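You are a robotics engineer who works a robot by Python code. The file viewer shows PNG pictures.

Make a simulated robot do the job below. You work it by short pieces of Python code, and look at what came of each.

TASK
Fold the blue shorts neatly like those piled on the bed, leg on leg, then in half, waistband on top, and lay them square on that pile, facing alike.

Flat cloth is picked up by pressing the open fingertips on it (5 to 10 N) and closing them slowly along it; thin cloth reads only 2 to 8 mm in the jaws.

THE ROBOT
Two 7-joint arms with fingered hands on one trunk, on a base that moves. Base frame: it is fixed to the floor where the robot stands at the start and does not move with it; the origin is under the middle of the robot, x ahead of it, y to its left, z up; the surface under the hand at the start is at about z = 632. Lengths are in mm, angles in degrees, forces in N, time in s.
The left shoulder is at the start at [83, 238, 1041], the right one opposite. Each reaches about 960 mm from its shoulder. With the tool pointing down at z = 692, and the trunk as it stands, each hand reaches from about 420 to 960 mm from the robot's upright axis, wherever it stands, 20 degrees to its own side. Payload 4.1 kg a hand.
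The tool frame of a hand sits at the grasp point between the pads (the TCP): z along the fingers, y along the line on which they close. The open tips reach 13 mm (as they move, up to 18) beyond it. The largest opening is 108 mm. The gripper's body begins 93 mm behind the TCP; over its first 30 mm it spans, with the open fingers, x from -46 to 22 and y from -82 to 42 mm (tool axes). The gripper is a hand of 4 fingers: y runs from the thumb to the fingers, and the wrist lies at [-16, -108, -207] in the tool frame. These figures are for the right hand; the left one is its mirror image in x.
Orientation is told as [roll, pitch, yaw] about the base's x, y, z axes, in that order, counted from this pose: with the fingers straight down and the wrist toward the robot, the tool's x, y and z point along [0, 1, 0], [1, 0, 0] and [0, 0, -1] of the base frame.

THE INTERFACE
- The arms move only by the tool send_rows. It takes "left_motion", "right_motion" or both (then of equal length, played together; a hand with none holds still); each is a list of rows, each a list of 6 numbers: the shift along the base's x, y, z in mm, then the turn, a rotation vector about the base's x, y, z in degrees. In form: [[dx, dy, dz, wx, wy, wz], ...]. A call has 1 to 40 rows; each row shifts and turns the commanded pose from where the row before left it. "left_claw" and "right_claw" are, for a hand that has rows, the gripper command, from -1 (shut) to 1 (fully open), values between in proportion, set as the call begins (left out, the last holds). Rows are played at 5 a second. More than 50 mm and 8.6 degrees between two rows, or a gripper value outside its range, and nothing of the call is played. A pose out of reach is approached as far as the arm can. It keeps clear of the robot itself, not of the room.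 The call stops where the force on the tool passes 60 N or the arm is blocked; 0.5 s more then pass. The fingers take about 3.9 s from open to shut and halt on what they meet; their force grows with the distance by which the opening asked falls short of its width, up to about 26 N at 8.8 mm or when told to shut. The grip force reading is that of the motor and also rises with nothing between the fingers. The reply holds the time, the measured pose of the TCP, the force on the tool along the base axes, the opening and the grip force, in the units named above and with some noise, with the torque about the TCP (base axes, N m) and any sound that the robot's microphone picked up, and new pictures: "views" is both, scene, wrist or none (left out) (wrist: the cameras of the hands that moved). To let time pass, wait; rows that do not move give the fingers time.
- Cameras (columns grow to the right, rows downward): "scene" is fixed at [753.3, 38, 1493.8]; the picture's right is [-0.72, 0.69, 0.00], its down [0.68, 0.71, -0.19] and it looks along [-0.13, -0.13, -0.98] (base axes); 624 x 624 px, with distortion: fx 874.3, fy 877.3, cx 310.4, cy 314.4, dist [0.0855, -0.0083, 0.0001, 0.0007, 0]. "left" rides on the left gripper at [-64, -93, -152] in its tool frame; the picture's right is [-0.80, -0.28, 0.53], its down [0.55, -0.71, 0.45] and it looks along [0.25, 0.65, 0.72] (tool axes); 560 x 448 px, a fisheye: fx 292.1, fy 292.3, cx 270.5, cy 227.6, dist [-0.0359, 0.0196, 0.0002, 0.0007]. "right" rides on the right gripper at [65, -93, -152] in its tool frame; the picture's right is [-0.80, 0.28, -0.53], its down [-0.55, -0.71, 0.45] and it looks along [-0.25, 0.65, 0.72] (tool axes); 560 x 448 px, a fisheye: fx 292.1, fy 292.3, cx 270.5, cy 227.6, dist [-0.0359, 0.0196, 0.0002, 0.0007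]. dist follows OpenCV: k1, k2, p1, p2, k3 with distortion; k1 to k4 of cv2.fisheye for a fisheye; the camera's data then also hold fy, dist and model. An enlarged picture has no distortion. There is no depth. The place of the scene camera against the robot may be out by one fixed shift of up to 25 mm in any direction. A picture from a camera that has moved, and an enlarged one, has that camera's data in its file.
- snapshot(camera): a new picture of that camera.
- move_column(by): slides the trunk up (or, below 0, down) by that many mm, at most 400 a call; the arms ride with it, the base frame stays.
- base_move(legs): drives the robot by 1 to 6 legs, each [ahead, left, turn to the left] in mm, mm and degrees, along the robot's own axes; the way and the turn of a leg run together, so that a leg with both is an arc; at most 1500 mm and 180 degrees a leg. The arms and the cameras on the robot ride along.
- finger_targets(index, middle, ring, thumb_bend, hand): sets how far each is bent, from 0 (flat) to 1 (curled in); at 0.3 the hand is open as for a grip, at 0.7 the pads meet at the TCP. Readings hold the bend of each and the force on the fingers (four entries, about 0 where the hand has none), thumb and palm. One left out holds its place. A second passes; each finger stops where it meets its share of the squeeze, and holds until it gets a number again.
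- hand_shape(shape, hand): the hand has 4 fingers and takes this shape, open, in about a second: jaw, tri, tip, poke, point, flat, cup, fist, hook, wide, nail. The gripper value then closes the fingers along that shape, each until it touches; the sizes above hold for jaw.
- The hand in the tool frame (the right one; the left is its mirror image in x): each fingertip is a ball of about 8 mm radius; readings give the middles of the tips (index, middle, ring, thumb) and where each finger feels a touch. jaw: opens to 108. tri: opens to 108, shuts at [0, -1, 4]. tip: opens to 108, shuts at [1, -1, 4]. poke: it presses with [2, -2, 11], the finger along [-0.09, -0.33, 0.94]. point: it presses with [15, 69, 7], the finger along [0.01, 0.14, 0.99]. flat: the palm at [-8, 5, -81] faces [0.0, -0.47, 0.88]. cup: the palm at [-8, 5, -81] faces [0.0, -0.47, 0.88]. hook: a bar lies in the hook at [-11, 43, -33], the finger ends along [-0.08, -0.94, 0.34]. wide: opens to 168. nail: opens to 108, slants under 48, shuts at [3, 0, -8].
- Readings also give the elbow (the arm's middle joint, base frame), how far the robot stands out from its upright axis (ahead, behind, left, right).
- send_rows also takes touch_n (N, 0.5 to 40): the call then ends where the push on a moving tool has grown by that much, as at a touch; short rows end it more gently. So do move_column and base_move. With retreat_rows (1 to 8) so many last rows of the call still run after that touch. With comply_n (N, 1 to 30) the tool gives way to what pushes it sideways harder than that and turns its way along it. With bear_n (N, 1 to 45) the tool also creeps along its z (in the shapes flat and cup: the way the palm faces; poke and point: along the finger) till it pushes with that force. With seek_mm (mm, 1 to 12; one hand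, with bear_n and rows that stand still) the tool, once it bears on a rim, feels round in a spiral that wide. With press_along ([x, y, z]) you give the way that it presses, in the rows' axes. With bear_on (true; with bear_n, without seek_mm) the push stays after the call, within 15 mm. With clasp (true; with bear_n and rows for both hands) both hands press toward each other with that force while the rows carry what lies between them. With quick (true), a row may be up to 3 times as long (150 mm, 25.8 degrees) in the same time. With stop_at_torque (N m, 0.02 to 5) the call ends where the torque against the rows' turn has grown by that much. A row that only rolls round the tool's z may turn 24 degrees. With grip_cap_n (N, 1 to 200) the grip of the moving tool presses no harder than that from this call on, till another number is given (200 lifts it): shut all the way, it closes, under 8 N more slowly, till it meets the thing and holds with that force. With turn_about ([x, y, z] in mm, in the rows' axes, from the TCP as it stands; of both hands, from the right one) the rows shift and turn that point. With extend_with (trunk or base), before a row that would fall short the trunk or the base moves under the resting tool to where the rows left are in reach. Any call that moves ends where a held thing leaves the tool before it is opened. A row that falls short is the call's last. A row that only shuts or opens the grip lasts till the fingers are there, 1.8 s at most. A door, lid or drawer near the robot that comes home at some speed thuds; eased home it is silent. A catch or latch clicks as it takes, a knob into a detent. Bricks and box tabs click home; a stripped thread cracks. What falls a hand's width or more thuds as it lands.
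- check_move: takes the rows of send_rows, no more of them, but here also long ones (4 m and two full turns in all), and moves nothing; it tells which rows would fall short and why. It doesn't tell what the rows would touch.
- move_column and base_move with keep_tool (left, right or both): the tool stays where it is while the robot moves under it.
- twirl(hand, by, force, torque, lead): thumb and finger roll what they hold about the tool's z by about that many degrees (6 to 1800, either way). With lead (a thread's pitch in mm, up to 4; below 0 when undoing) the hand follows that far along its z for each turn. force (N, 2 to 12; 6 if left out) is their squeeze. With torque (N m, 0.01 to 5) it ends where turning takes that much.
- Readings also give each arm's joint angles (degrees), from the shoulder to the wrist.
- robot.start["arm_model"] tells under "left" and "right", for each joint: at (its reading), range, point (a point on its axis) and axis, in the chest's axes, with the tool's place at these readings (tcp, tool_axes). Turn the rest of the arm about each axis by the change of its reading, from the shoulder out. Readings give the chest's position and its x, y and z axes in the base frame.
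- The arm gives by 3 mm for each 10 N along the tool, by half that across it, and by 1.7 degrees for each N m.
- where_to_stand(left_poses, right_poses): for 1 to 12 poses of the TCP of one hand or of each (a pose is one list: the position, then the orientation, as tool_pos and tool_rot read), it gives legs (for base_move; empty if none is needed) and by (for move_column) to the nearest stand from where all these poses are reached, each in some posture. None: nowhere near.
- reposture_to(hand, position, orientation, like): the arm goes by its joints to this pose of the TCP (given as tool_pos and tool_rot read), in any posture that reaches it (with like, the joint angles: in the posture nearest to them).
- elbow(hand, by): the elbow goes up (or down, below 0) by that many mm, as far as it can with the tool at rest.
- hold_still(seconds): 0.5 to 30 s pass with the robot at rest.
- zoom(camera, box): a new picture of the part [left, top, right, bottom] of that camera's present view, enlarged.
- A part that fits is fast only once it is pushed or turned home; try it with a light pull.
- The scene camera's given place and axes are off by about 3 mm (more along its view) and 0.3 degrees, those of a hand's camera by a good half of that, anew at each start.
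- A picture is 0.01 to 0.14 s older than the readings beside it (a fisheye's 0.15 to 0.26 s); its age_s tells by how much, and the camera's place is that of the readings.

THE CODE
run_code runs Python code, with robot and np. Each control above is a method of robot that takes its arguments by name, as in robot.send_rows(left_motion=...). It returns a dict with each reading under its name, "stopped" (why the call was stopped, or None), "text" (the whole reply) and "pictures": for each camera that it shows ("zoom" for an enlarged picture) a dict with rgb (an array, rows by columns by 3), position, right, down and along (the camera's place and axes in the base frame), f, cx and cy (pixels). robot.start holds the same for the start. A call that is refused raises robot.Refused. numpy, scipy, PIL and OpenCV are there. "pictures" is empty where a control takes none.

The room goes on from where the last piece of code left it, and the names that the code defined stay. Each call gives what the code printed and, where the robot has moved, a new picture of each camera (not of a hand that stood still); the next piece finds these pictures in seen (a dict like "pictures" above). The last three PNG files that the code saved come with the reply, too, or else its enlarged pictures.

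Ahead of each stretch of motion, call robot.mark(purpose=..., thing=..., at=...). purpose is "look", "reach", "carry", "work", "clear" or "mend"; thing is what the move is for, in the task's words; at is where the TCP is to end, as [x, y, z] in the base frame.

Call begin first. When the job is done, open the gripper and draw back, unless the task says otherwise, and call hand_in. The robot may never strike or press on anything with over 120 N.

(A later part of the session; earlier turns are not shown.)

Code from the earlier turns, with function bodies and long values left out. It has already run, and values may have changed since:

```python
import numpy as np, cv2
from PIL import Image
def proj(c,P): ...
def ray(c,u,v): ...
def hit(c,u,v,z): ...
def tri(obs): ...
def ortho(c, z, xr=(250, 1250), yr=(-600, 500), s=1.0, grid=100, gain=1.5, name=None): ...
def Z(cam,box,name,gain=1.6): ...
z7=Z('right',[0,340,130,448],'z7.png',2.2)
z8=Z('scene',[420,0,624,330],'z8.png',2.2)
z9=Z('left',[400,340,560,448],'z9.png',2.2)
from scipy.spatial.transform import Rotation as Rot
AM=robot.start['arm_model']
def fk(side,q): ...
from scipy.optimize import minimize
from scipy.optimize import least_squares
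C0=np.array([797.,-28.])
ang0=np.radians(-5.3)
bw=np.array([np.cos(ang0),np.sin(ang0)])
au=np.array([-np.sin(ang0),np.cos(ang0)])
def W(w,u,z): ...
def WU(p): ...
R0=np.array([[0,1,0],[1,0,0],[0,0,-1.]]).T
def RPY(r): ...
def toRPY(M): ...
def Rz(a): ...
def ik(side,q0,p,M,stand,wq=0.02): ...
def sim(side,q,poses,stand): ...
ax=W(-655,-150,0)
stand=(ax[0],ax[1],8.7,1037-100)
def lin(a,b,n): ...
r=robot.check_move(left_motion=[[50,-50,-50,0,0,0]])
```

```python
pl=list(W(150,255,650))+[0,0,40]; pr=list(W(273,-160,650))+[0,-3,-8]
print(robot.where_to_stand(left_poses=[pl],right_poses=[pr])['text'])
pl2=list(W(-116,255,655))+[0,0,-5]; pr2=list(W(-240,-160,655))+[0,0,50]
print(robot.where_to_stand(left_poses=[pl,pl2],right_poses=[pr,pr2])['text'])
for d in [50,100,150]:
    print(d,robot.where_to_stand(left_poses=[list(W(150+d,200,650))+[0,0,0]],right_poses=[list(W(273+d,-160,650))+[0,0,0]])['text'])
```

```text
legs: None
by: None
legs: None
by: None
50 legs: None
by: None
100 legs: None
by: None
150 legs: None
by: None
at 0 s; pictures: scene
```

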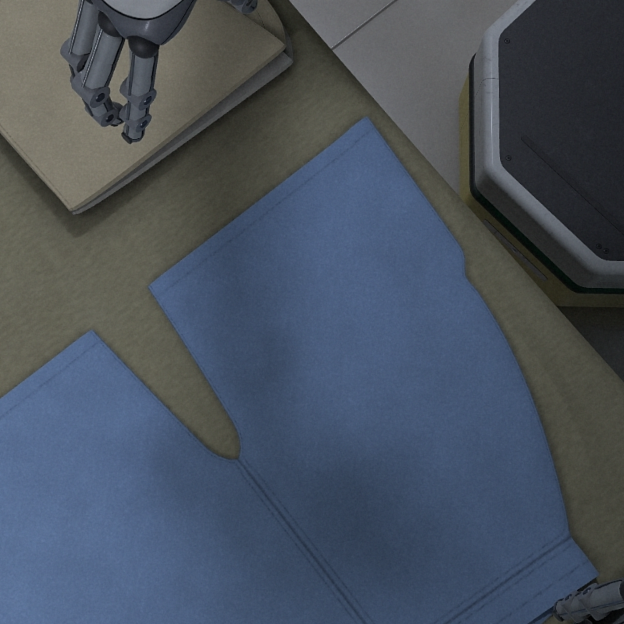

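```python
import time
t=time.time()
for d in [0,-40,-80,-120]:
    a=robot.where_to_stand(right_poses=[list(W(273+d,-160,650))+[0,-3,-8]])
    b=robot.where_to_stand(left_poses=[list(W(150+d,255,650))+[0,0,40]])
    c=robot.where_to_stand(left_poses=[list(W(150+d,255,650))+[0,0,40]],right_poses=[list(W(273+d,-160,650))+[0,-3,-8]])
    print(d,'R',a['legs'],a['by'],'L',b['legs'],b['by'],'both',c['legs'],c['by'],time.time()-t)
```

```text
0 R [[75.0, -75.0, 0.0], [0.0, 0.0, 60.0]] -200.0 L [[75.0, 0.0, 0.0], [0.0, 0.0, -60.0]] -100.0 both None None 1.3613367080688477
-40 R [[75.0, -75.0, 0.0], [0.0, 0.0, 60.0]] -100.0 L [[75.0, 0.0, 0.0], [0.0, 0.0, -30.0]] -100.0 both None None 2.4082698822021484
-80 R [[75.0, 0.0, 0.0], [0.0, 0.0, 30.0]] -200.0 L [[75.0, 0.0, 0.0], [0.0, 0.0, -15.0]] -100.0 both None None 3.817481517791748
-120 R [[75.0, 0.0, 0.0], [0.0, 0.0, 30.0]] 0.0 L [[75.0, 0.0, 0.0], [0.0, 0.0, -15.0]] 0.0 both [[75.0, 0.0, 0.0]] -200.0 5.071444034576416
at 0 s; pictures: scene
```

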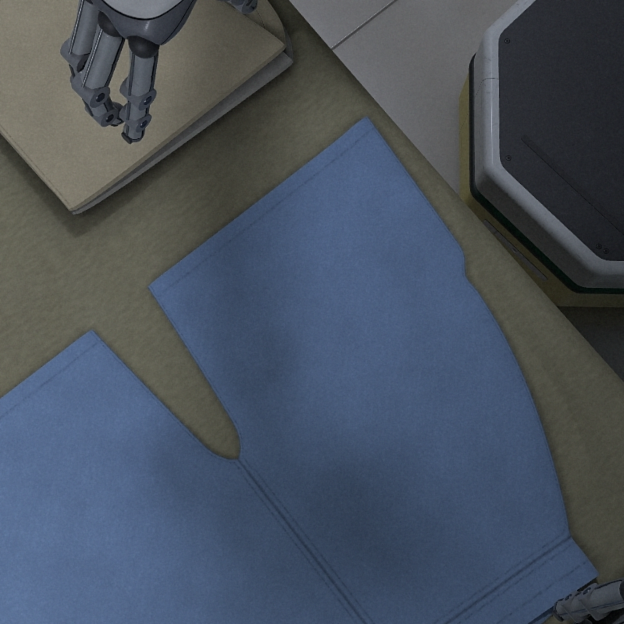

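```python
last=robot.start
def show(r,keys=('tool_pos','tool_rot','wrist_force','finger_gap','grip_force','joint angles','elbow')):
    print('t',r['time_s'],'stopped',r['stopped'],'base',r.get('robot x, y, heading'),'chest',r.get('chest position'))
    for s in ['left','right']:
        if s+'_tool_pos' in r:
            print(' ',s,{k:r.get(f'{s}_{k}') for k in keys},'| wu',WU(r[s+'_tool_pos']),'elb wu',WU(r[s+'_elbow']))
ax=W(-660,-150,0); x,y,h=last['robot x, y, heading']; th=8.7-h
d=Rz(-h-th/2)@np.array([ax[0]-x,ax[1]-y,0]); print(ax,d)
robot.mark(purpose='reach',thing='far leg of the blue shorts',at=list(W(273,-160,650)))
last=robot.base_move(legs=[[float(d[0]),float(d[1]),float(th)]]); print(last['text']); show(last)
print(WU(last['robot x, y, heading'][:2]))
```

```text
[ 126.  -116.4    0. ] [ 115.7 -123.     0. ]
time_s: 1.8
left_tool_pos: [712.3, 214.6, 822.8]
left_tool_rot: [0.1, 0.2, 8.6]
left_wrist_force: [2.7, -0.5, -1.3]
left_ft_torque: [0.1, 0.41, 0.12]
left_finger_gap: 107.6
left_grip_force: 0.1
left_shape: jaw
left_bend: [0.3, 0.3, 0.3, 0.3]
left_finger forces: [0.0, 0.0, 0.1, 0.0, 0.0, 0.0]
left_fingertips: [[-9.1, 60.7, 4.2], [10.5, 62.7, 3.6], [27.6, 61.9, -0.1], [6.8, -60.5, 1.6]]
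left_joint angles: [36.0, 11.2, -4.2, 117.9, 8.2, -114.9, 18.0]
left_elbow: [408.0, 217.0, 752.0]
right_tool_pos: [775.6, -246.5, 910.3]
right_tool_rot: [0.1, 0.2, 8.7]
right_wrist_force: [-2.2, 1.7, -1.1]
right_ft_torque: [-0.45, -0.28, -0.07]
right_finger_gap: 107.8
right_grip_force: 0.1
right_shape: jaw
right_bend: [0.3, 0.3, 0.3, 0.3]
right_finger forces: [0.1, 0.0, 0.1, 0.1, 0.0, 0.0]
right_fingertips: [[8.3, 60.7, 5.0], [-9.4, 61.5, 3.5], [-27.6, 62.6, -0.5], [-7.5, -60.6, 1.8]]
right_joint angles: [63.2, 63.8, -37.8, 107.0, -117.6, 87.9, -130.8]
right_elbow: [545.0, -574.0, 1029.0]
trunk travel left (down, up): [-544.0, 396.0]
robot x, y, heading: [122.9, -115.9, 8.9]
stands out: [710.0, 290.0, 340.0, 600.0]
chest position: [127.9, -113.7, 1037.1]
chest axes: [[0.9886, 0.1505, -0.0049], [-0.1505, 0.9886, 0.0012], [0.005, -0.0005, 1.0]]
t 1.8 stopped None base [122.9, -115.9, 8.9] chest [127.9, -113.7, 1037.1]
  left {'tool_pos': [712.3, 214.6, 822.8], 'tool_rot': [0.1, 0.2, 8.6], 'wrist_force': [2.7, -0.5, -1.3], 'finger_gap': 107.6, 'grip_force': 0.1, 'joint angles': [36.0, 11.2, -4.2, 117.9, 8.2, -114.9, 18.0], 'elbow': [408.0, 217.0, 752.0]} | wu [-106.7  233.7  822.8] elb wu [-410.  208.  752.]
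  right {'tool_pos': [775.6, -246.5, 910.3], 'tool_rot': [0.1, 0.2, 8.7], 'wrist_force': [-2.2, 1.7, -1.1], 'finger_gap': 107.8, 'grip_force': 0.1, 'joint angles': [63.2, 63.8, -37.8, 107.0, -117.6, 87.9, -130.8], 'elbow': [545.0, -574.0, 1029.0]} | wu [  -1.1 -219.5  910.3] elb wu [-200.5 -566.9 1029. ]
[-663.1 -149.8]
at 2 s; pictures: scene, right, left
```

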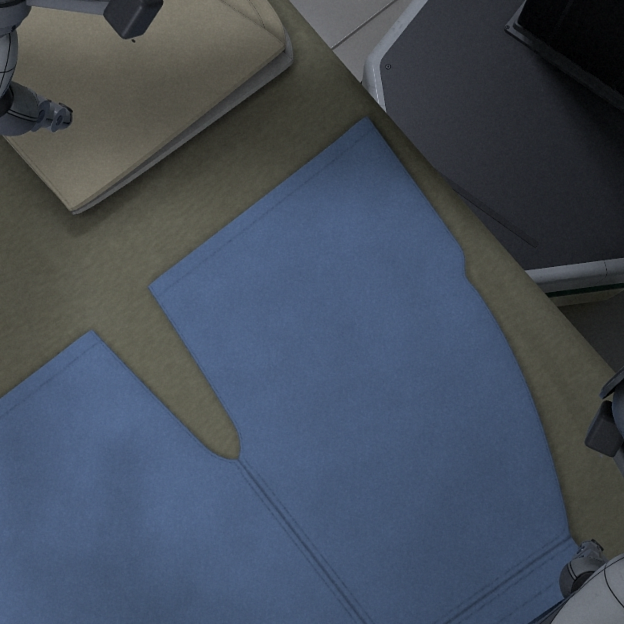

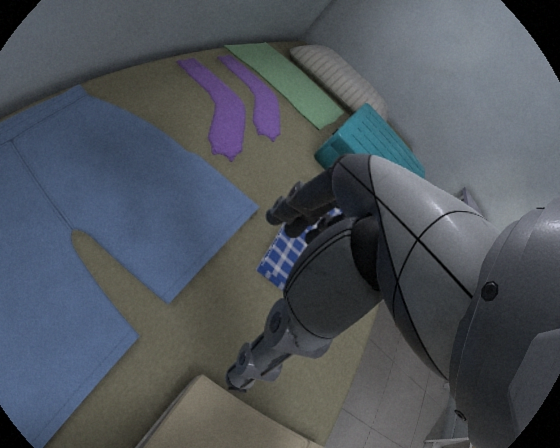

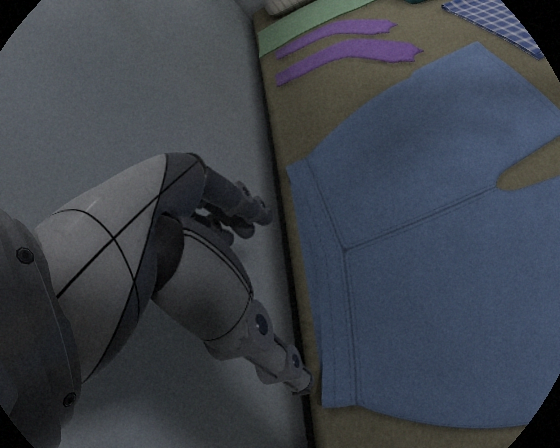

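```python
P1=dict(seen)
za=Z('left',[270,130,350,210],'za.png',2)
zb=Z('right',[200,165,280,245],'zb.png',2)
zc=Z('right',[50,60,130,140],'zc.png',2)
```

```text
at 2 s; pictures: za.png, zb.png, zc.png
```

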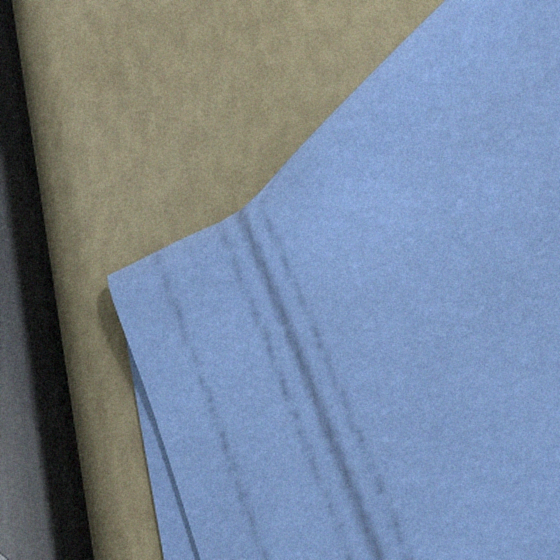

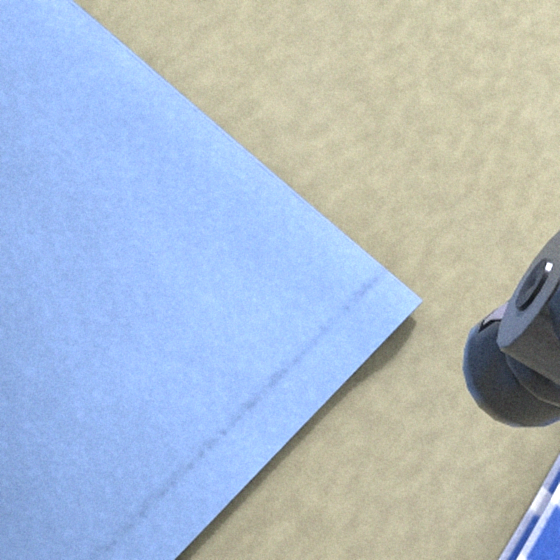

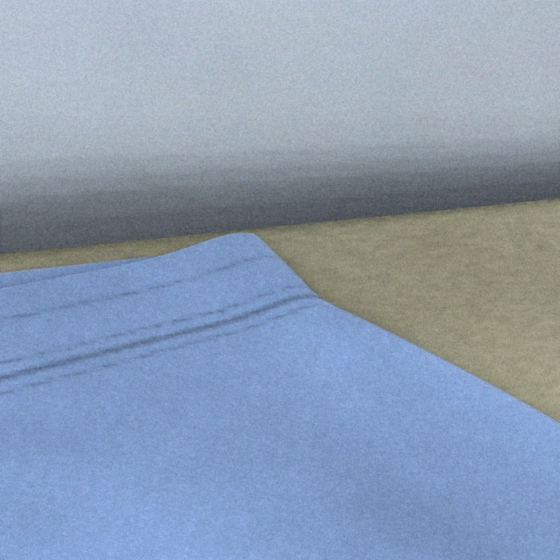

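```python
def T(obs):
    p,e=tri(obs); return WU(p),np.array(e)
print('waist corner',T([(za,107,276),(zc,255,234)]))
print('waist seam',T([(za,246,208),(zc,320,298)]))
print('hem corner',T([(zb,423,301),(P1['left'],477,41.5)]),WU(hit(zb,423,301,640)),WU(hit(zb,412,312,632)))
print('hem edge',WU(hit(zb,250,150,637)),WU(hit(zb,75,0,637)),WU(hit(zb,176,559,637)))
def rows_to(p0,r0,p1,r1,n,ease=True):
    M0=RPY(r0);M1=RPY(r1); rv=Rot.from_matrix(M1@M0.T).as_rotvec(degrees=True)
    t=np.linspace(0,1,n+1)
    s=(t*0.5+0.5*(3*t**2-2*t**3)) if ease else t
    return [list(map(float,np.r_[(np.array(p1)-np.array(p0))*d,rv*d])) for d in np.diff(s)]
def pose(s): return np.array(last[s+'_tool_pos']),np.array(last[s+'_tool_rot'])
gL=(W(150,250,800),[0,0,35]); gR=(W(275,-158,800),[0,-2,-8])
rl=rows_to(*pose('left'),*gL,9); rr=rows_to(*pose('right'),*gR,9)
print(robot.check_move(left_motion=rl,right_motion=rr)['text'])
```

```text
waist corner (array([196.4, 290.7, 640.1]), array([0.7, 0.7]))
waist seam (array([196.9, 249.1, 638.5]), array([0.9, 0.9]))
hem corner (array([ 313.9, -185.4,  639.7]), array([1.8, 1.8])) [ 316.1 -184.9  640. ] [ 317.4 -184.9  632. ]
hem edge [ 312.6 -116.5  637. ] [305.5 -50.2 637. ] [ 188.5 -185.8  637. ]
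every row is in reach
left fingertips at the last pose, as now bent (base frame): [[1023.0, 236.0, 797.0], [1013.0, 252.0, 797.0], [1003.0, 267.0, 801.0], [914.0, 179.0, 799.0]]
right fingertips at the last pose, as now bent (base frame): [[1116.0, -209.0, 800.0], [1115.0, -228.0, 800.0], [1112.0, -246.0, 804.0], [993.0, -208.0, 797.0]]
at 2 s; pictures: scene
```

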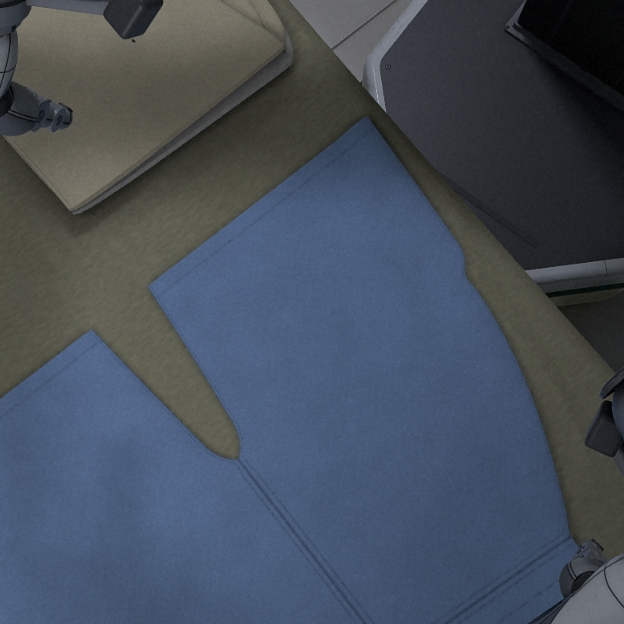

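```python
gL=(W(158,241,800),[0,0,35]); gR=(W(275,-156,800),[0,-2,-8])
rl=rows_to(*pose('left'),*gL,10); rr=rows_to(*pose('right'),*gR,10)
robot.mark(purpose='reach',thing='far leg of the blue shorts',at=list(W(275,-156,650)))
last=robot.send_rows(left_motion=rl[:3],right_motion=rr[:3],left_claw=-0.1,right_claw=-0.1); show(last)
if last['stopped'] is None and WU(last['left_elbow'])[1]<218:
    last=robot.send_rows(left_motion=rl[3:],right_motion=rr[3:]); show(last)
print(last['left_fingertips'],last['right_fingertips'])
```

```text
t 3.0 stopped None base [122.7, -115.8, 8.9] chest [126.8, -113.1, 1036.5]
  left {'tool_pos': [779.5, 210.4, 817.7], 'tool_rot': [-0.1, 0.1, 15.2], 'wrist_force': [2.6, 0.1, -0.7], 'finger_gap': 55.0, 'grip_force': 2.7, 'joint angles': [41.6, 12.9, -8.6, 104.0, 6.4, -107.1, 26.6], 'elbow': [437.0, 222.0, 780.0]} | wu [-39.4 235.8 817.7] elb wu [-381.6  215.7  780. ]
  right {'tool_pos': [846.7, -236.4, 882.9], 'tool_rot': [-0.1, -0.5, 4.6], 'wrist_force': [0.9, 0.7, -0.6], 'finger_gap': 55.0, 'grip_force': 2.5, 'joint angles': [64.9, 57.4, -41.5, 94.0, -124.0, 84.0, -133.5], 'elbow': [569.0, -539.0, 1014.0]} | wu [  68.7 -202.9  882.9] elb wu [-179.8 -529.9 1014. ]
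t 5.8 stopped None base [122.8, -115.8, 8.9] chest [128.8, -112.7, 1037.9]
  left {'tool_pos': [975.1, 199.1, 800.9], 'tool_rot': [0.1, 0.2, 35.2], 'wrist_force': [0.4, -0.2, -0.1], 'finger_gap': 48.0, 'grip_force': 0.1, 'joint angles': [70.0, 9.3, -18.2, 40.0, 3.9, -78.1, 49.6], 'elbow': [542.0, 159.0, 937.0]} | wu [156.4 242.6 800.9] elb wu [-271.2  162.6  937. ]
  right {'tool_pos': [1054.7, -207.9, 801.1], 'tool_rot': [-0.1, -1.9, -8.0], 'wrist_force': [-1.1, -0.2, -1.2], 'finger_gap': 49.3, 'grip_force': 0.1, 'joint angles': [77.8, 29.6, -45.5, 28.9, -135.1, 60.4, -148.4], 'elbow': [630.0, -348.0, 1017.0]} | wu [ 273.2 -155.3  801.1] elb wu [-136.7 -334.1 1017. ]
[[-8.4, 31.0, 4.4], [10.0, 32.3, 4.0], [27.1, 33.2, 0.2], [3.1, -32.0, 3.6]] [[7.5, 31.9, 3.9], [-10.6, 31.8, 3.4], [-27.0, 33.1, -0.8], [-3.4, -32.9, 3.1]]
at 6 s; pictures: scene, right, left
```

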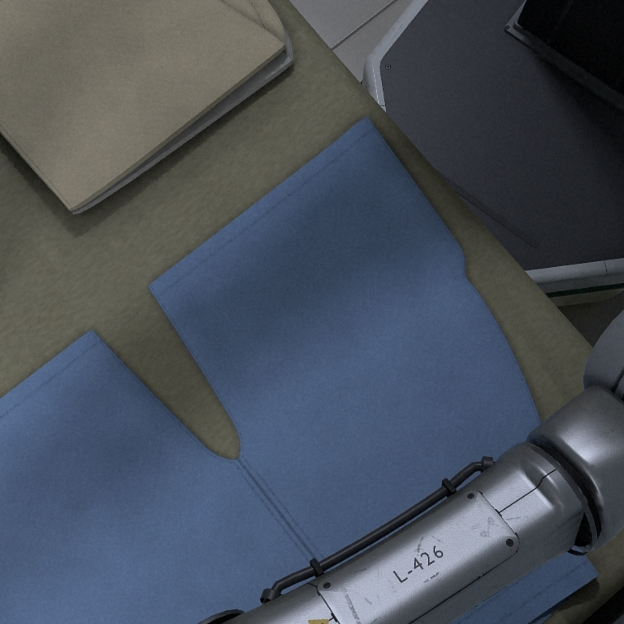

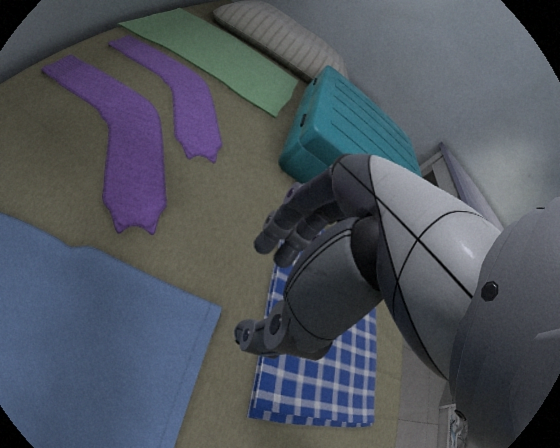

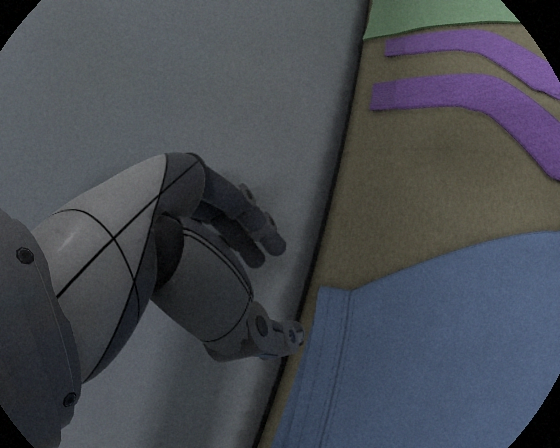

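```python
P2=dict(seen)
last=robot.move_column(by=-112); show(last)
def snap(c):
    r=robot.snapshot(camera=c); return r['pictures'][c]
cl=snap('left'); cr=snap('right')
def ortho_wu(c,z,wr,ur,s=2.0,grid=50,gain=1.6,name=None,marks=()):
    H=int((wr[1]-wr[0])*s);Wd=int((ur[1]-ur[0])*s)
    ws=wr[1]-np.arange(H)/s; us=ur[1]-np.arange(Wd)/s
    Wg,Ug=np.meshgrid(ws,us,indexing='ij')
    P=np.stack([C0[0]+Wg*bw[0]+Ug*au[0],C0[1]+Wg*bw[1]+Ug*au[1],np.full_like(Wg,z)],-1)
    uv=proj(c,P).astype(np.float32)
    im=cv2.remap(c['rgb'],uv[...,0],uv[...,1],cv2.INTER_CUBIC)
    im=np.clip(im.astype(float)*gain,0,255).astype(np.uint8)
    if grid:
        ov=im.copy()
        for x in range(int(np.ceil(wr[0]/grid))*grid,int(wr[1])+1,grid):
            r=int(round((wr[1]-x)*s)); cv2.line(ov,(0,r),(Wd,r),(255,255,0),1)
            for I in (im,ov): cv2.putText(I,str(x),(2,r-3),0,0.45,(255,255,0),1)
        for y in range(int(np.ceil(ur[0]/grid))*grid,int(ur[1])+1,grid):
            q=int(round((ur[1]-y)*s)); cv2.line(ov,(q,0),(q,H),(255,255,0),1)
            for I in (im,ov): cv2.putText(I,str(y),(q+2,14),0,0.45,(255,255,0),1)
        im=cv2.addWeighted(im,0.75,ov,0.25,0)
    for m in marks: cv2.circle(im,(int((ur[1]-m[1])*s),int((wr[1]-m[0])*s)),int(8*s),(255,0,0),1)
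    if name: Image.fromarray(im).save(name)
    return im
def tips(s):
    p,r=pose(s); return [WU(p+RPY(r)@np.array(t)) for t in last[s+'_fingertips']]
print(np.array(tips('left')),np.array(tips('right')))
a=ortho_wu(cl,638,(50,300),(120,370),marks=tips('left')); b=ortho_wu(cr,638,(150,400),(-260,-10),marks=tips('right'))
Image.fromarray(np.hstack([a,b])).save('o.png')
```

```text
t 7.7 stopped None base [122.8, -115.8, 8.9] chest [127.7, -112.7, 925.3]
  left {'tool_pos': [974.6, 198.5, 689.9], 'tool_rot': [0.0, 0.1, 35.2], 'wrist_force': [2.2, -2.2, -1.1], 'finger_gap': 48.0, 'grip_force': 0.0, 'joint angles': [70.2, 9.6, -19.1, 39.9, 4.7, -78.1, 50.0], 'elbow': [543.0, 160.0, 826.0]} | wu [155.9 241.9 689.9] elb wu [-270.3  163.7  826. ]
  right {'tool_pos': [1053.8, -207.5, 690.7], 'tool_rot': [-0.1, -2.0, -8.0], 'wrist_force': [-1.1, -0.4, -0.5], 'finger_gap': 49.3, 'grip_force': 0.0, 'joint angles': [77.6, 29.4, -43.8, 29.1, -136.5, 60.9, -148.7], 'elbow': [630.0, -348.0, 903.0]} | wu [ 272.3 -155.   690.7] elb wu [-136.7 -334.1  903. ]
[[184.9 255.7 685.4]
 [174.  270.5 685.8]
 [163.6 284.1 689.6]
 [129.6 223.5 686.4]] [[ 304.6 -149.   687.9]
 [ 303.6 -167.1  688.4]
 [ 304.  -183.5  692.7]
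 [ 239.4 -156.9  686.5]]
at 8 s; pictures: scene, right, left, o.png
```

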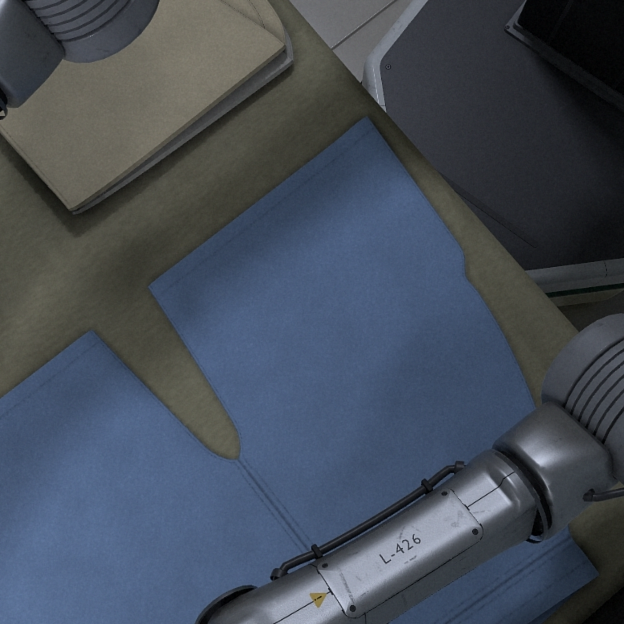

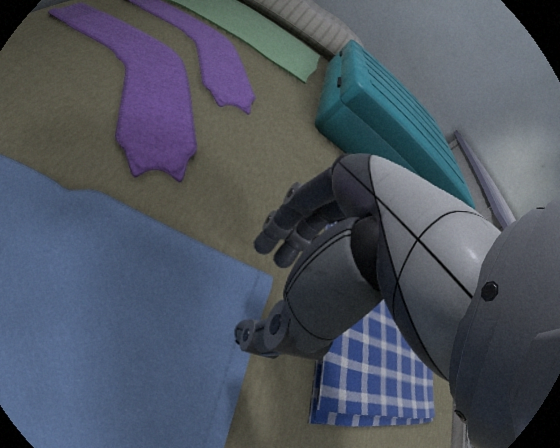

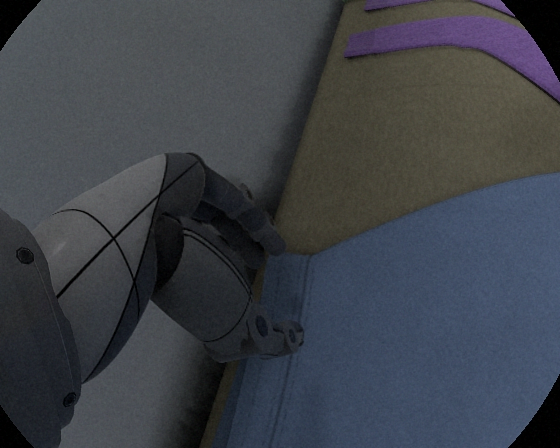

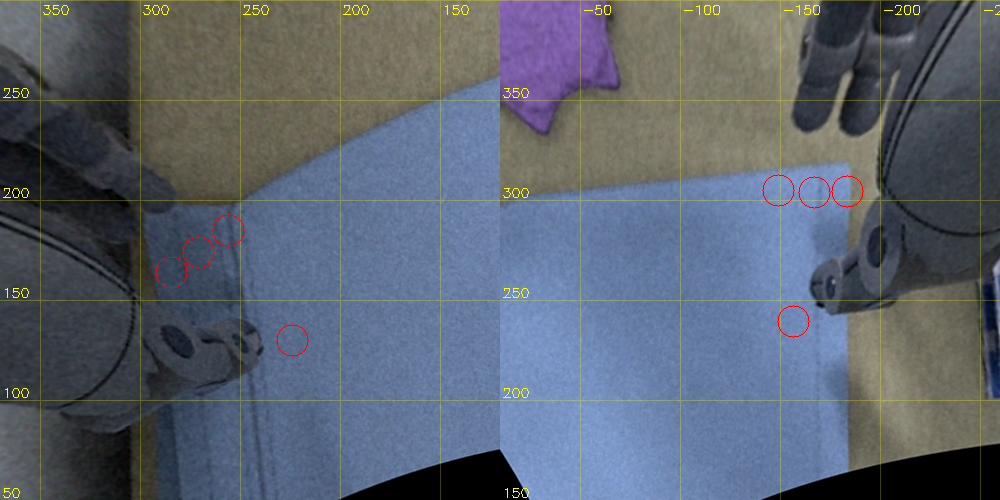

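```python
rl=rows_to(*pose('left'),W(161,242,656),[0,0,35],3); rr=rows_to(*pose('right'),W(277.5,-154,656),[0,-1,-8],3)
print(robot.check_move(left_motion=rl+[[0,0,-14,0,0,0]],right_motion=rr+[[0,0,-14,0,0,0]])['text'])
last=robot.send_rows(left_motion=rl,right_motion=rr); show(last)
Z6=[0,0,0,0,0,0]
last=robot.send_rows(left_motion=[Z6]*7,right_motion=[Z6]*7,bear_n=7); print(last['text'])
print(np.array(tips('left')),np.array(tips('right')))
```

```text
every row is in reach
left fingertips at the last pose, as now bent (base frame): [[1011.0, 210.0, 636.0], [1001.0, 225.0, 637.0], [992.0, 239.0, 641.0], [952.0, 182.0, 638.0]]
right fingertips at the last pose, as now bent (base frame): [[1093.0, -204.0, 637.0], [1090.0, -222.0, 637.0], [1089.0, -239.0, 641.0], [1027.0, -206.0, 637.0]]
t 9.4 stopped None base [122.8, -115.8, 8.9] chest [128.1, -112.9, 925.2]
  left {'tool_pos': [979.7, 198.4, 655.0], 'tool_rot': [0.3, -0.2, 34.7], 'wrist_force': [0.1, 0.7, 0.9], 'finger_gap': 48.0, 'grip_force': 0.1, 'joint angles': [69.6, 8.6, -20.5, 35.1, 4.5, -72.6, 50.9], 'elbow': [541.0, 153.0, 820.0]} | wu [161.  242.3 655. ] elb wu [-271.6  156.6  820. ]
  right {'tool_pos': [1059.6, -207.6, 655.2], 'tool_rot': [0.0, -1.0, -8.0], 'wrist_force': [-0.1, 0.2, -1.3], 'finger_gap': 49.3, 'grip_force': 0.0, 'joint angles': [77.9, 25.4, -42.7, 19.3, -135.8, 55.3, -153.0], 'elbow': [630.0, -322.0, 897.0]} | wu [ 278.1 -154.6  655.2] elb wu [-139.1 -308.2  897. ]
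time_s: 11.1
left_tool_pos: [980.0, 198.6, 646.4]
left_tool_rot: [0.2, -0.5, 34.6]
left_wrist_force: [0.8, -0.4, 5.4]
left_mean force: [0.06, 0.23, 2.8]
left_ft_torque: [0.07, 0.1, 0.03]
left_finger_gap: 49.5
left_grip_force: 0.0
left_shape: jaw
left_bend: [0.52, 0.52, 0.52, 0.52]
left_finger forces: [0.0, 0.0, 0.0, 0.0, 0.0, 0.0]
left_fingertips: [[-8.4, 31.8, 3.7], [10.0, 32.3, 4.0], [27.1, 33.2, 0.2], [3.1, -32.0, 3.6]]
left_joint angles: [69.5, 8.2, -21.0, 33.4, 4.3, -70.8, 51.4]
left_elbow: [541.0, 151.0, 818.0]
right_tool_pos: [1059.2, -206.5, 645.9]
right_tool_rot: [0.1, -0.7, -7.9]
right_wrist_force: [-0.8, 0.9, 7.7]
right_mean force: [-0.57, 0.48, 3.44]
right_ft_torque: [-0.15, -0.19, 0.23]
right_finger_gap: 49.5
right_grip_force: 0.0
right_shape: jaw
right_bend: [0.52, 0.52, 0.52, 0.52]
right_finger forces: [0.0, 0.0, 0.0, 0.1, 0.0, 0.0]
right_fingertips: [[7.5, 31.9, 3.9], [-10.6, 31.8, 3.4], [-27.0, 33.1, -0.8], [-2.9, -31.9, 2.5]]
right_joint angles: [78.3, 23.8, -42.0, 15.1, -135.5, 53.1, -154.9]
right_elbow: [629.0, -311.0, 897.0]
left joints allow a turn about the tool's z of: [60.0, -10.0]
right joints allow a turn about the tool's z of: [0.0, -10.0]
trunk travel left (down, up): [-432.0, 508.0]
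robot x, y, heading: [122.8, -115.8, 8.9]
stands out: [980.0, 290.0, 310.0, 360.0]
chest position: [126.5, -112.7, 925.3]
chest axes: [[0.9886, 0.1506, -0.0041], [-0.1506, 0.9886, 0.0002], [0.0041, 0.0004, 1.0]]
[[191.1 256.5 642.9]
 [179.7 271.  642.7]
 [169.4 284.6 646.6]
 [134.8 224.4 642.5]] [[ 309.8 -147.5  642.4]
 [ 308.9 -165.5  642.9]
 [ 309.4 -182.   647.1]
 [ 245.6 -155.   643. ]]
at 11 s; pictures: scene, right, left
```

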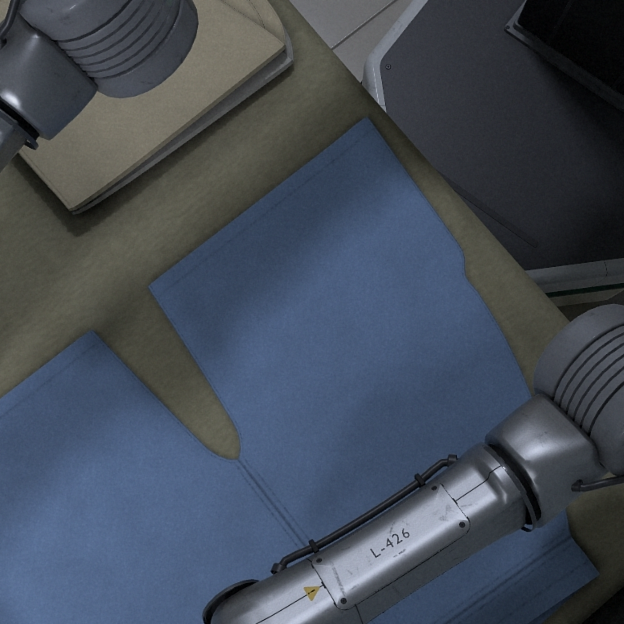

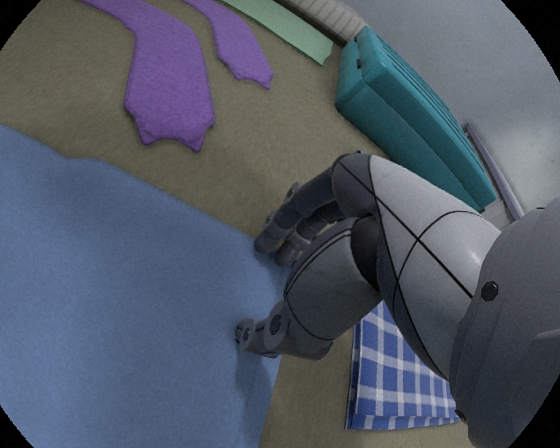

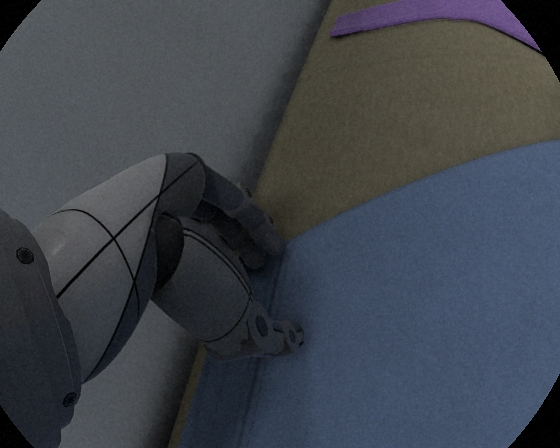

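```python
def edir(s):
    p,r=pose(s); e=RPY(r)[:,1].copy(); e[2]=0; return e/np.linalg.norm(e)
robot.mark(purpose='reach',thing='far leg of the blue shorts',at=list(W(258,-154,646)))
rl=[list(map(float,np.r_[-edir('left')*2.6,0,0,0]))]*7+[Z6]*4
rr=[list(map(float,np.r_[-edir('right')*2.6,0,0,0]))]*7+[Z6]*4
last=robot.send_rows(left_motion=rl,right_motion=rr,left_claw=-1,right_claw=-1,bear_n=7); show(last)
print(last['left_finger forces'],last['right_finger forces'])
print(np.array(tips('left')),np.array(tips('right')))
zl=Z('left',[200,180,360,360],'zl.png',2.4); zr=Z('right',[190,180,350,360],'zr.png',2.2)
```

```text
t 13.8 stopped None base [122.7, -115.8, 8.9] chest [125.7, -113.1, 925.3]
  left {'tool_pos': [964.6, 187.6, 646.7], 'tool_rot': [0.3, -0.4, 34.6], 'wrist_force': [0.5, -1.6, 7.6], 'finger_gap': 15.8, 'grip_force': 23.7, 'joint angles': [65.5, 8.1, -19.9, 42.4, 2.1, -76.2, 51.7], 'elbow': [531.0, 157.0, 793.0]} | wu [147.  230.2 646.7] elb wu [-282.   159.6  793. ]
  right {'tool_pos': [1039.5, -203.4, 646.3], 'tool_rot': [0.2, -0.9, -7.9], 'wrist_force': [-2.9, 1.3, 7.9], 'finger_gap': 0.2, 'grip_force': 26.2, 'joint angles': [74.0, 29.1, -45.7, 31.6, -136.1, 59.2, -146.0], 'elbow': [626.0, -354.0, 878.0]} | wu [ 257.7 -152.3  646.3] elb wu [-140.2 -340.4  878. ]
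[0.1, 0.1, 0.1, 0.0, 0.0, 0.1] [0.1, 0.0, 0.0, 0.1, 0.0, 0.0]
[[170.5 237.7 643.2]
 [157.7 250.8 642.3]
 [132.7 253.6 646.9]
 [138.2 222.6 642.7]] [[ 261.8 -145.7  641.3]
 [ 268.8 -162.8  644.2]
 [ 259.  -179.   645.7]
 [ 248.7 -150.5  643.1]]
at 14 s; pictures: scene, right, left, zl.png, zr.png
```

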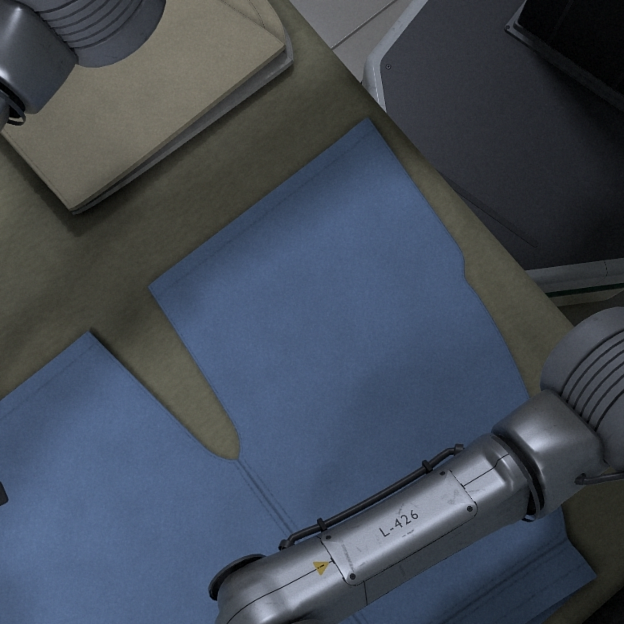

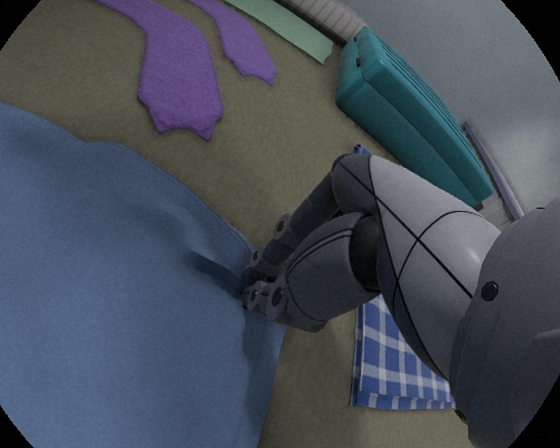

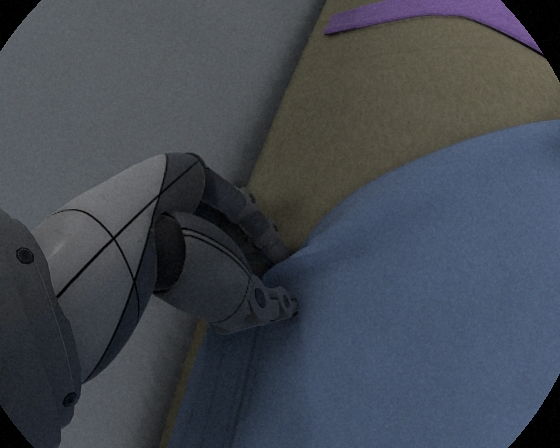

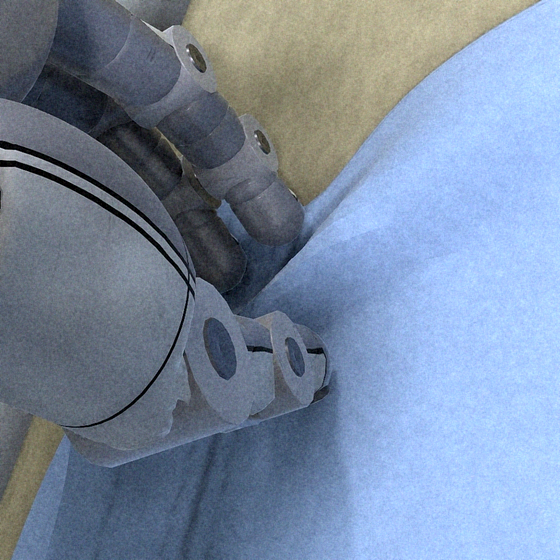

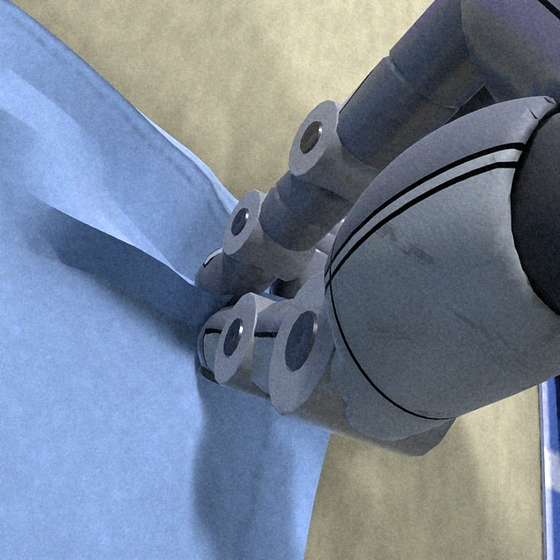

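```python
def dW(dw,du,dz): return np.r_[dw*bw+du*au,dz]
def row(d,rv=(0,0,0)): return list(map(float,np.r_[d,rv]))
robot.mark(purpose='work',thing='far leg of the blue shorts',at=list(W(-250,-152,660)))
last=robot.send_rows(left_motion=[row(dW(-1,0,6)),row(dW(-3,0,12)),row(dW(-5,0,12))],right_motion=[row(dW(-1,0,6)),row(dW(-3,0,12)),row(dW(-4,0,12))]); show(last)
print(np.array(tips('left')),np.array(tips('right')))
zl=Z('left',[180,160,380,380],'zl.png',2.4); zr=Z('right',[160,160,360,380],'zr.png',2.2)
```

```text
t 15.8 stopped None base [122.8, -115.8, 8.9] chest [128.1, -112.7, 925.2]
  left {'tool_pos': [955.7, 188.3, 671.3], 'tool_rot': [0.3, -0.2, 34.7], 'wrist_force': [1.9, 1.3, -2.2], 'finger_gap': 11.9, 'grip_force': 25.8, 'joint angles': [64.5, 9.0, -18.3, 49.2, 1.6, -81.9, 50.4], 'elbow': [529.0, 165.0, 789.0]} | wu [138.  230.  671.3] elb wu [-284.7  167.4  789. ]
  right {'tool_pos': [1034.0, -203.2, 671.0], 'tool_rot': [0.1, -0.8, -7.9], 'wrist_force': [0.3, 0.6, -1.2], 'finger_gap': 0.0, 'grip_force': 26.3, 'joint angles': [74.6, 31.8, -46.7, 37.3, -135.3, 63.3, -143.8], 'elbow': [626.0, -369.0, 887.0]} | wu [ 252.2 -152.6  671. ] elb wu [-138.8 -355.3  887. ]
[[157.1 235.6 669.6]
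 [142.5 247.6 667.9]
 [132.4 260.  670.8]
 [143.4 229.9 672.1]] [[ 256.8 -142.9  665.9]
 [ 258.5 -163.   669.4]
 [ 250.7 -179.8  670.8]
 [ 246.3 -151.2  668.2]]
at 16 s; pictures: scene, right, left, zl.png, zr.png
```

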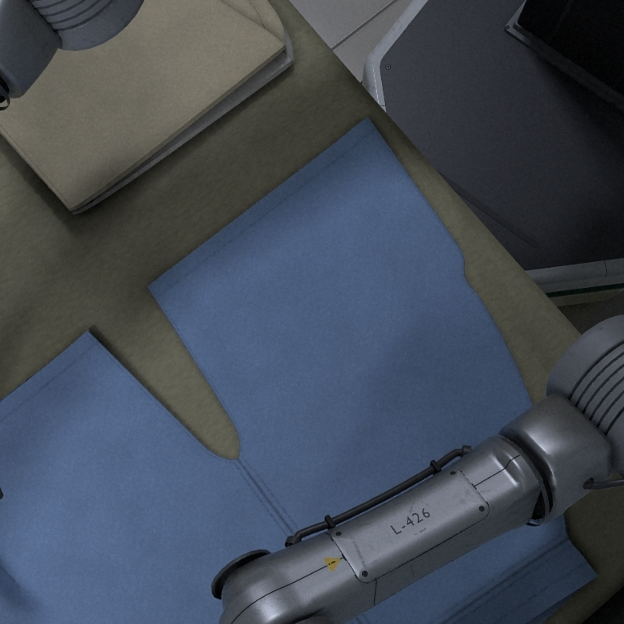

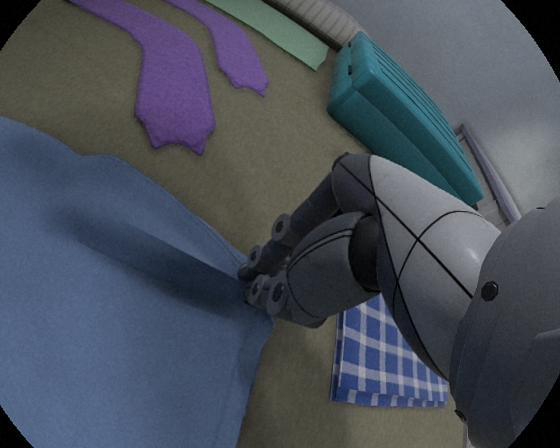

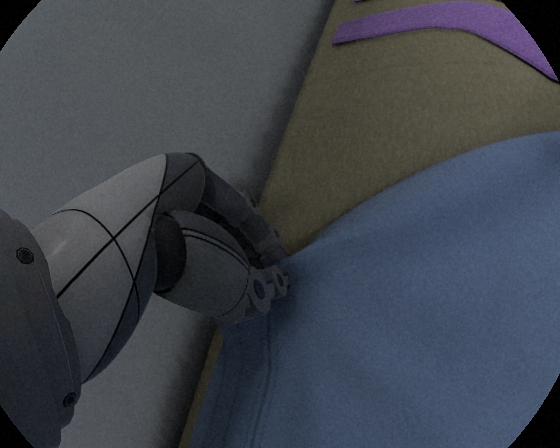

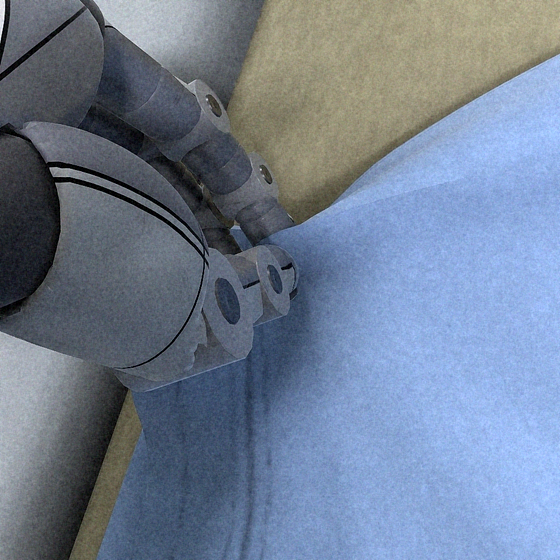

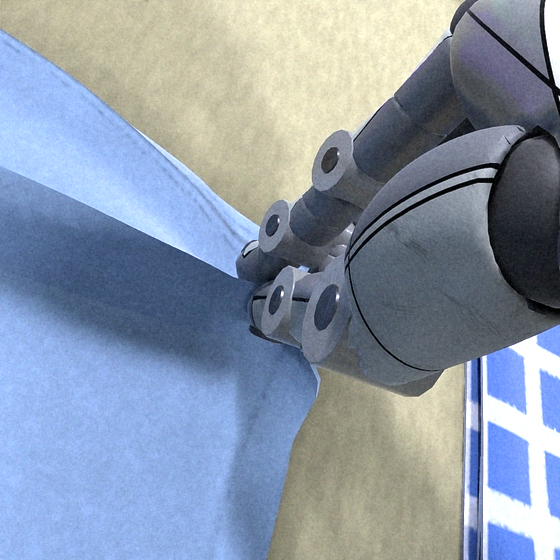

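```python
def path_rows(s,wps,n):
    """wps: list of (pos, rpy) after the present pose; spline through them, n rows"""
    p0,r0=pose(s); Ps=[p0]+[np.array(w[0]) for w in wps]; Ms=[RPY(r0)]+[RPY(w[1]) for w in wps]
    from scipy.interpolate import CubicSpline
    from scipy.spatial.transform import Slerp
    tt=np.linspace(0,1,len(Ps)); cs=CubicSpline(tt,np.array(Ps),bc_type='natural'); sl=Slerp(tt,Rot.from_matrix(np.array(Ms)))
    t=np.linspace(0,1,n+1); t=np.clip(0.6*t+0.4*(3*t**2-2*t**3),0,1)
    P=cs(t); M=sl(t)
    return [row(P[i+1]-P[i],(M[i+1]*M[i].inv()).as_rotvec(degrees=True)) for i in range(n)]
aL=np.radians([30,46,62,78]); aR=np.radians([26,44,62,80])
wl=[(W(140*np.cos(a)-6,230,638+138*np.sin(a)),[0,0,y]) for a,y in zip(aL,[33,30,27,24])]
wr=[(W(250*np.cos(a),-152,638+246*np.sin(a)),[0,0,y]) for a,y in zip(aR,[-6,-2,3,8])]
rl=path_rows('left',wl,14); rr=path_rows('right',wr,14)
ck=robot.check_move(left_motion=rl,right_motion=rr)['text']; print(ck)
if ck.startswith('every'):
    last=robot.send_rows(left_motion=rl,right_motion=rr); show(last)
```

```text
every row is in reach
left fingertips at the last pose, as now bent (base frame): [[862.0, 199.0, 770.0], [851.0, 214.0, 770.0], [844.0, 230.0, 773.0], [847.0, 198.0, 774.0]]
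right fingertips at the last pose, as now bent (base frame): [[829.0, -173.0, 876.0], [834.0, -193.0, 879.0], [830.0, -210.0, 880.0], [820.0, -184.0, 878.0]]
t 19.9 stopped None base [122.8, -115.8, 8.9] chest [127.3, -112.9, 923.3]
  left {'tool_pos': [841.6, 198.7, 773.0], 'tool_rot': [0.0, 0.0, 24.1], 'wrist_force': [1.2, 0.7, -0.2], 'finger_gap': 11.9, 'grip_force': 25.9, 'joint angles': [55.5, 13.4, -10.7, 89.4, 4.9, -108.3, 35.5], 'elbow': [498.0, 210.0, 741.0]} | wu [ 23.5 229.9 773. ] elb wu [-319.7  209.4  741. ]
  right {'tool_pos': [825.6, -183.7, 880.8], 'tool_rot': [0.1, 0.0, 7.7], 'wrist_force': [-0.4, 0.1, -0.9], 'finger_gap': 0.0, 'grip_force': 25.9, 'joint angles': [78.0, 53.9, -40.7, 91.0, -117.9, 93.9, -134.3], 'elbow': [594.0, -496.0, 962.0]} | wu [  42.9 -152.4  880.8] elb wu [-158.9 -484.8  962. ]
at 20 s; pictures: scene, right, left
```

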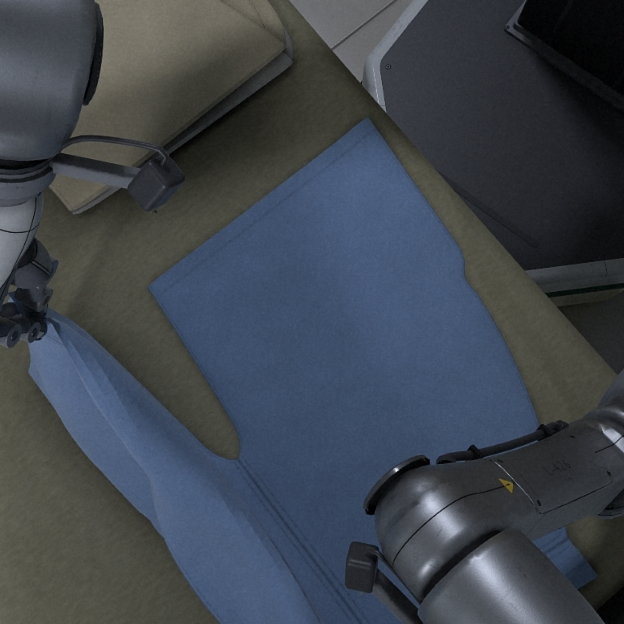

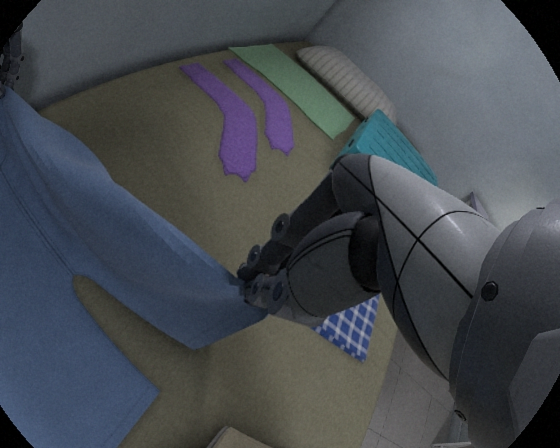

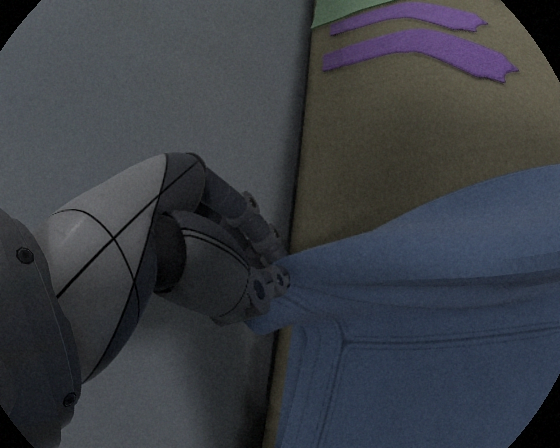

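```python
P3=dict(seen)
a=Z('scene',[0,280,344,624],'a.png',1.9); b=Z('right',[0,70,320,390],'b.png',2); c=Z('left',[230,140,560,448],'c.png',2.2)
```

```text
at 20 s; pictures: a.png, b.png, c.png
```

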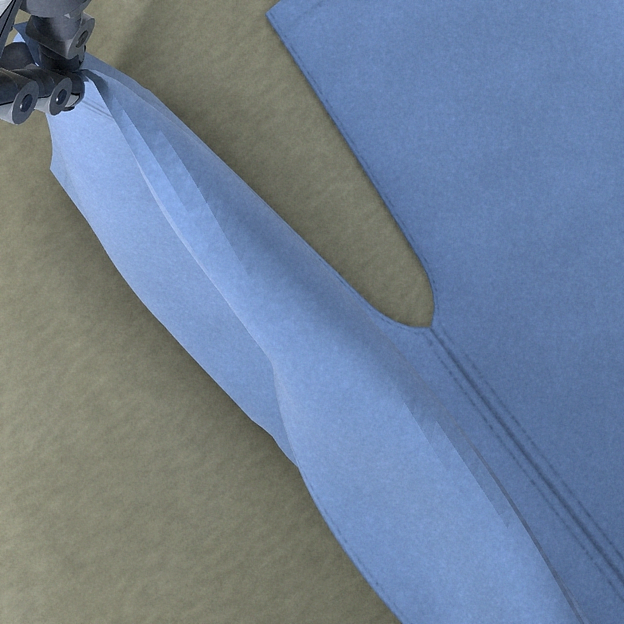

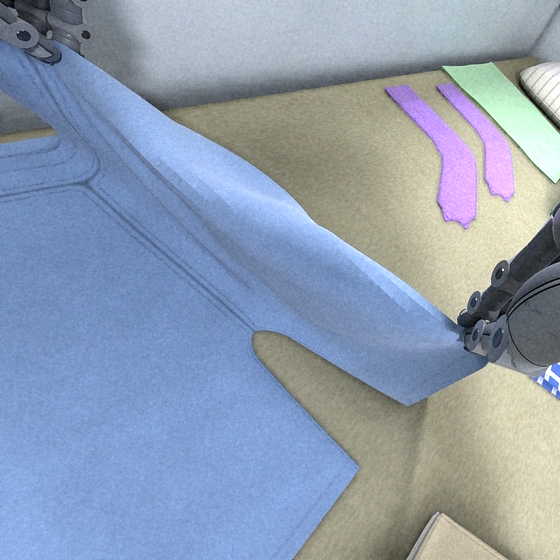

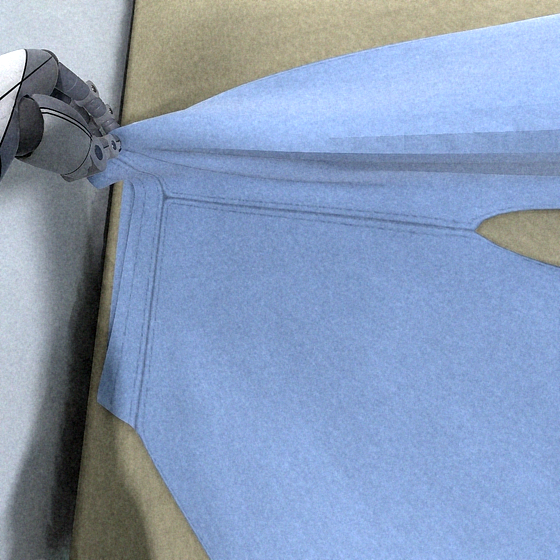

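```python
a=Z('scene',[0,280,120,400],'a.png',2); b=Z('right',[170,245,300,375],'b.png',2.4); c=Z('right',[0,50,110,160],'c.png',2.6)
```

```text
at 20 s; pictures: a.png, b.png, c.png
```

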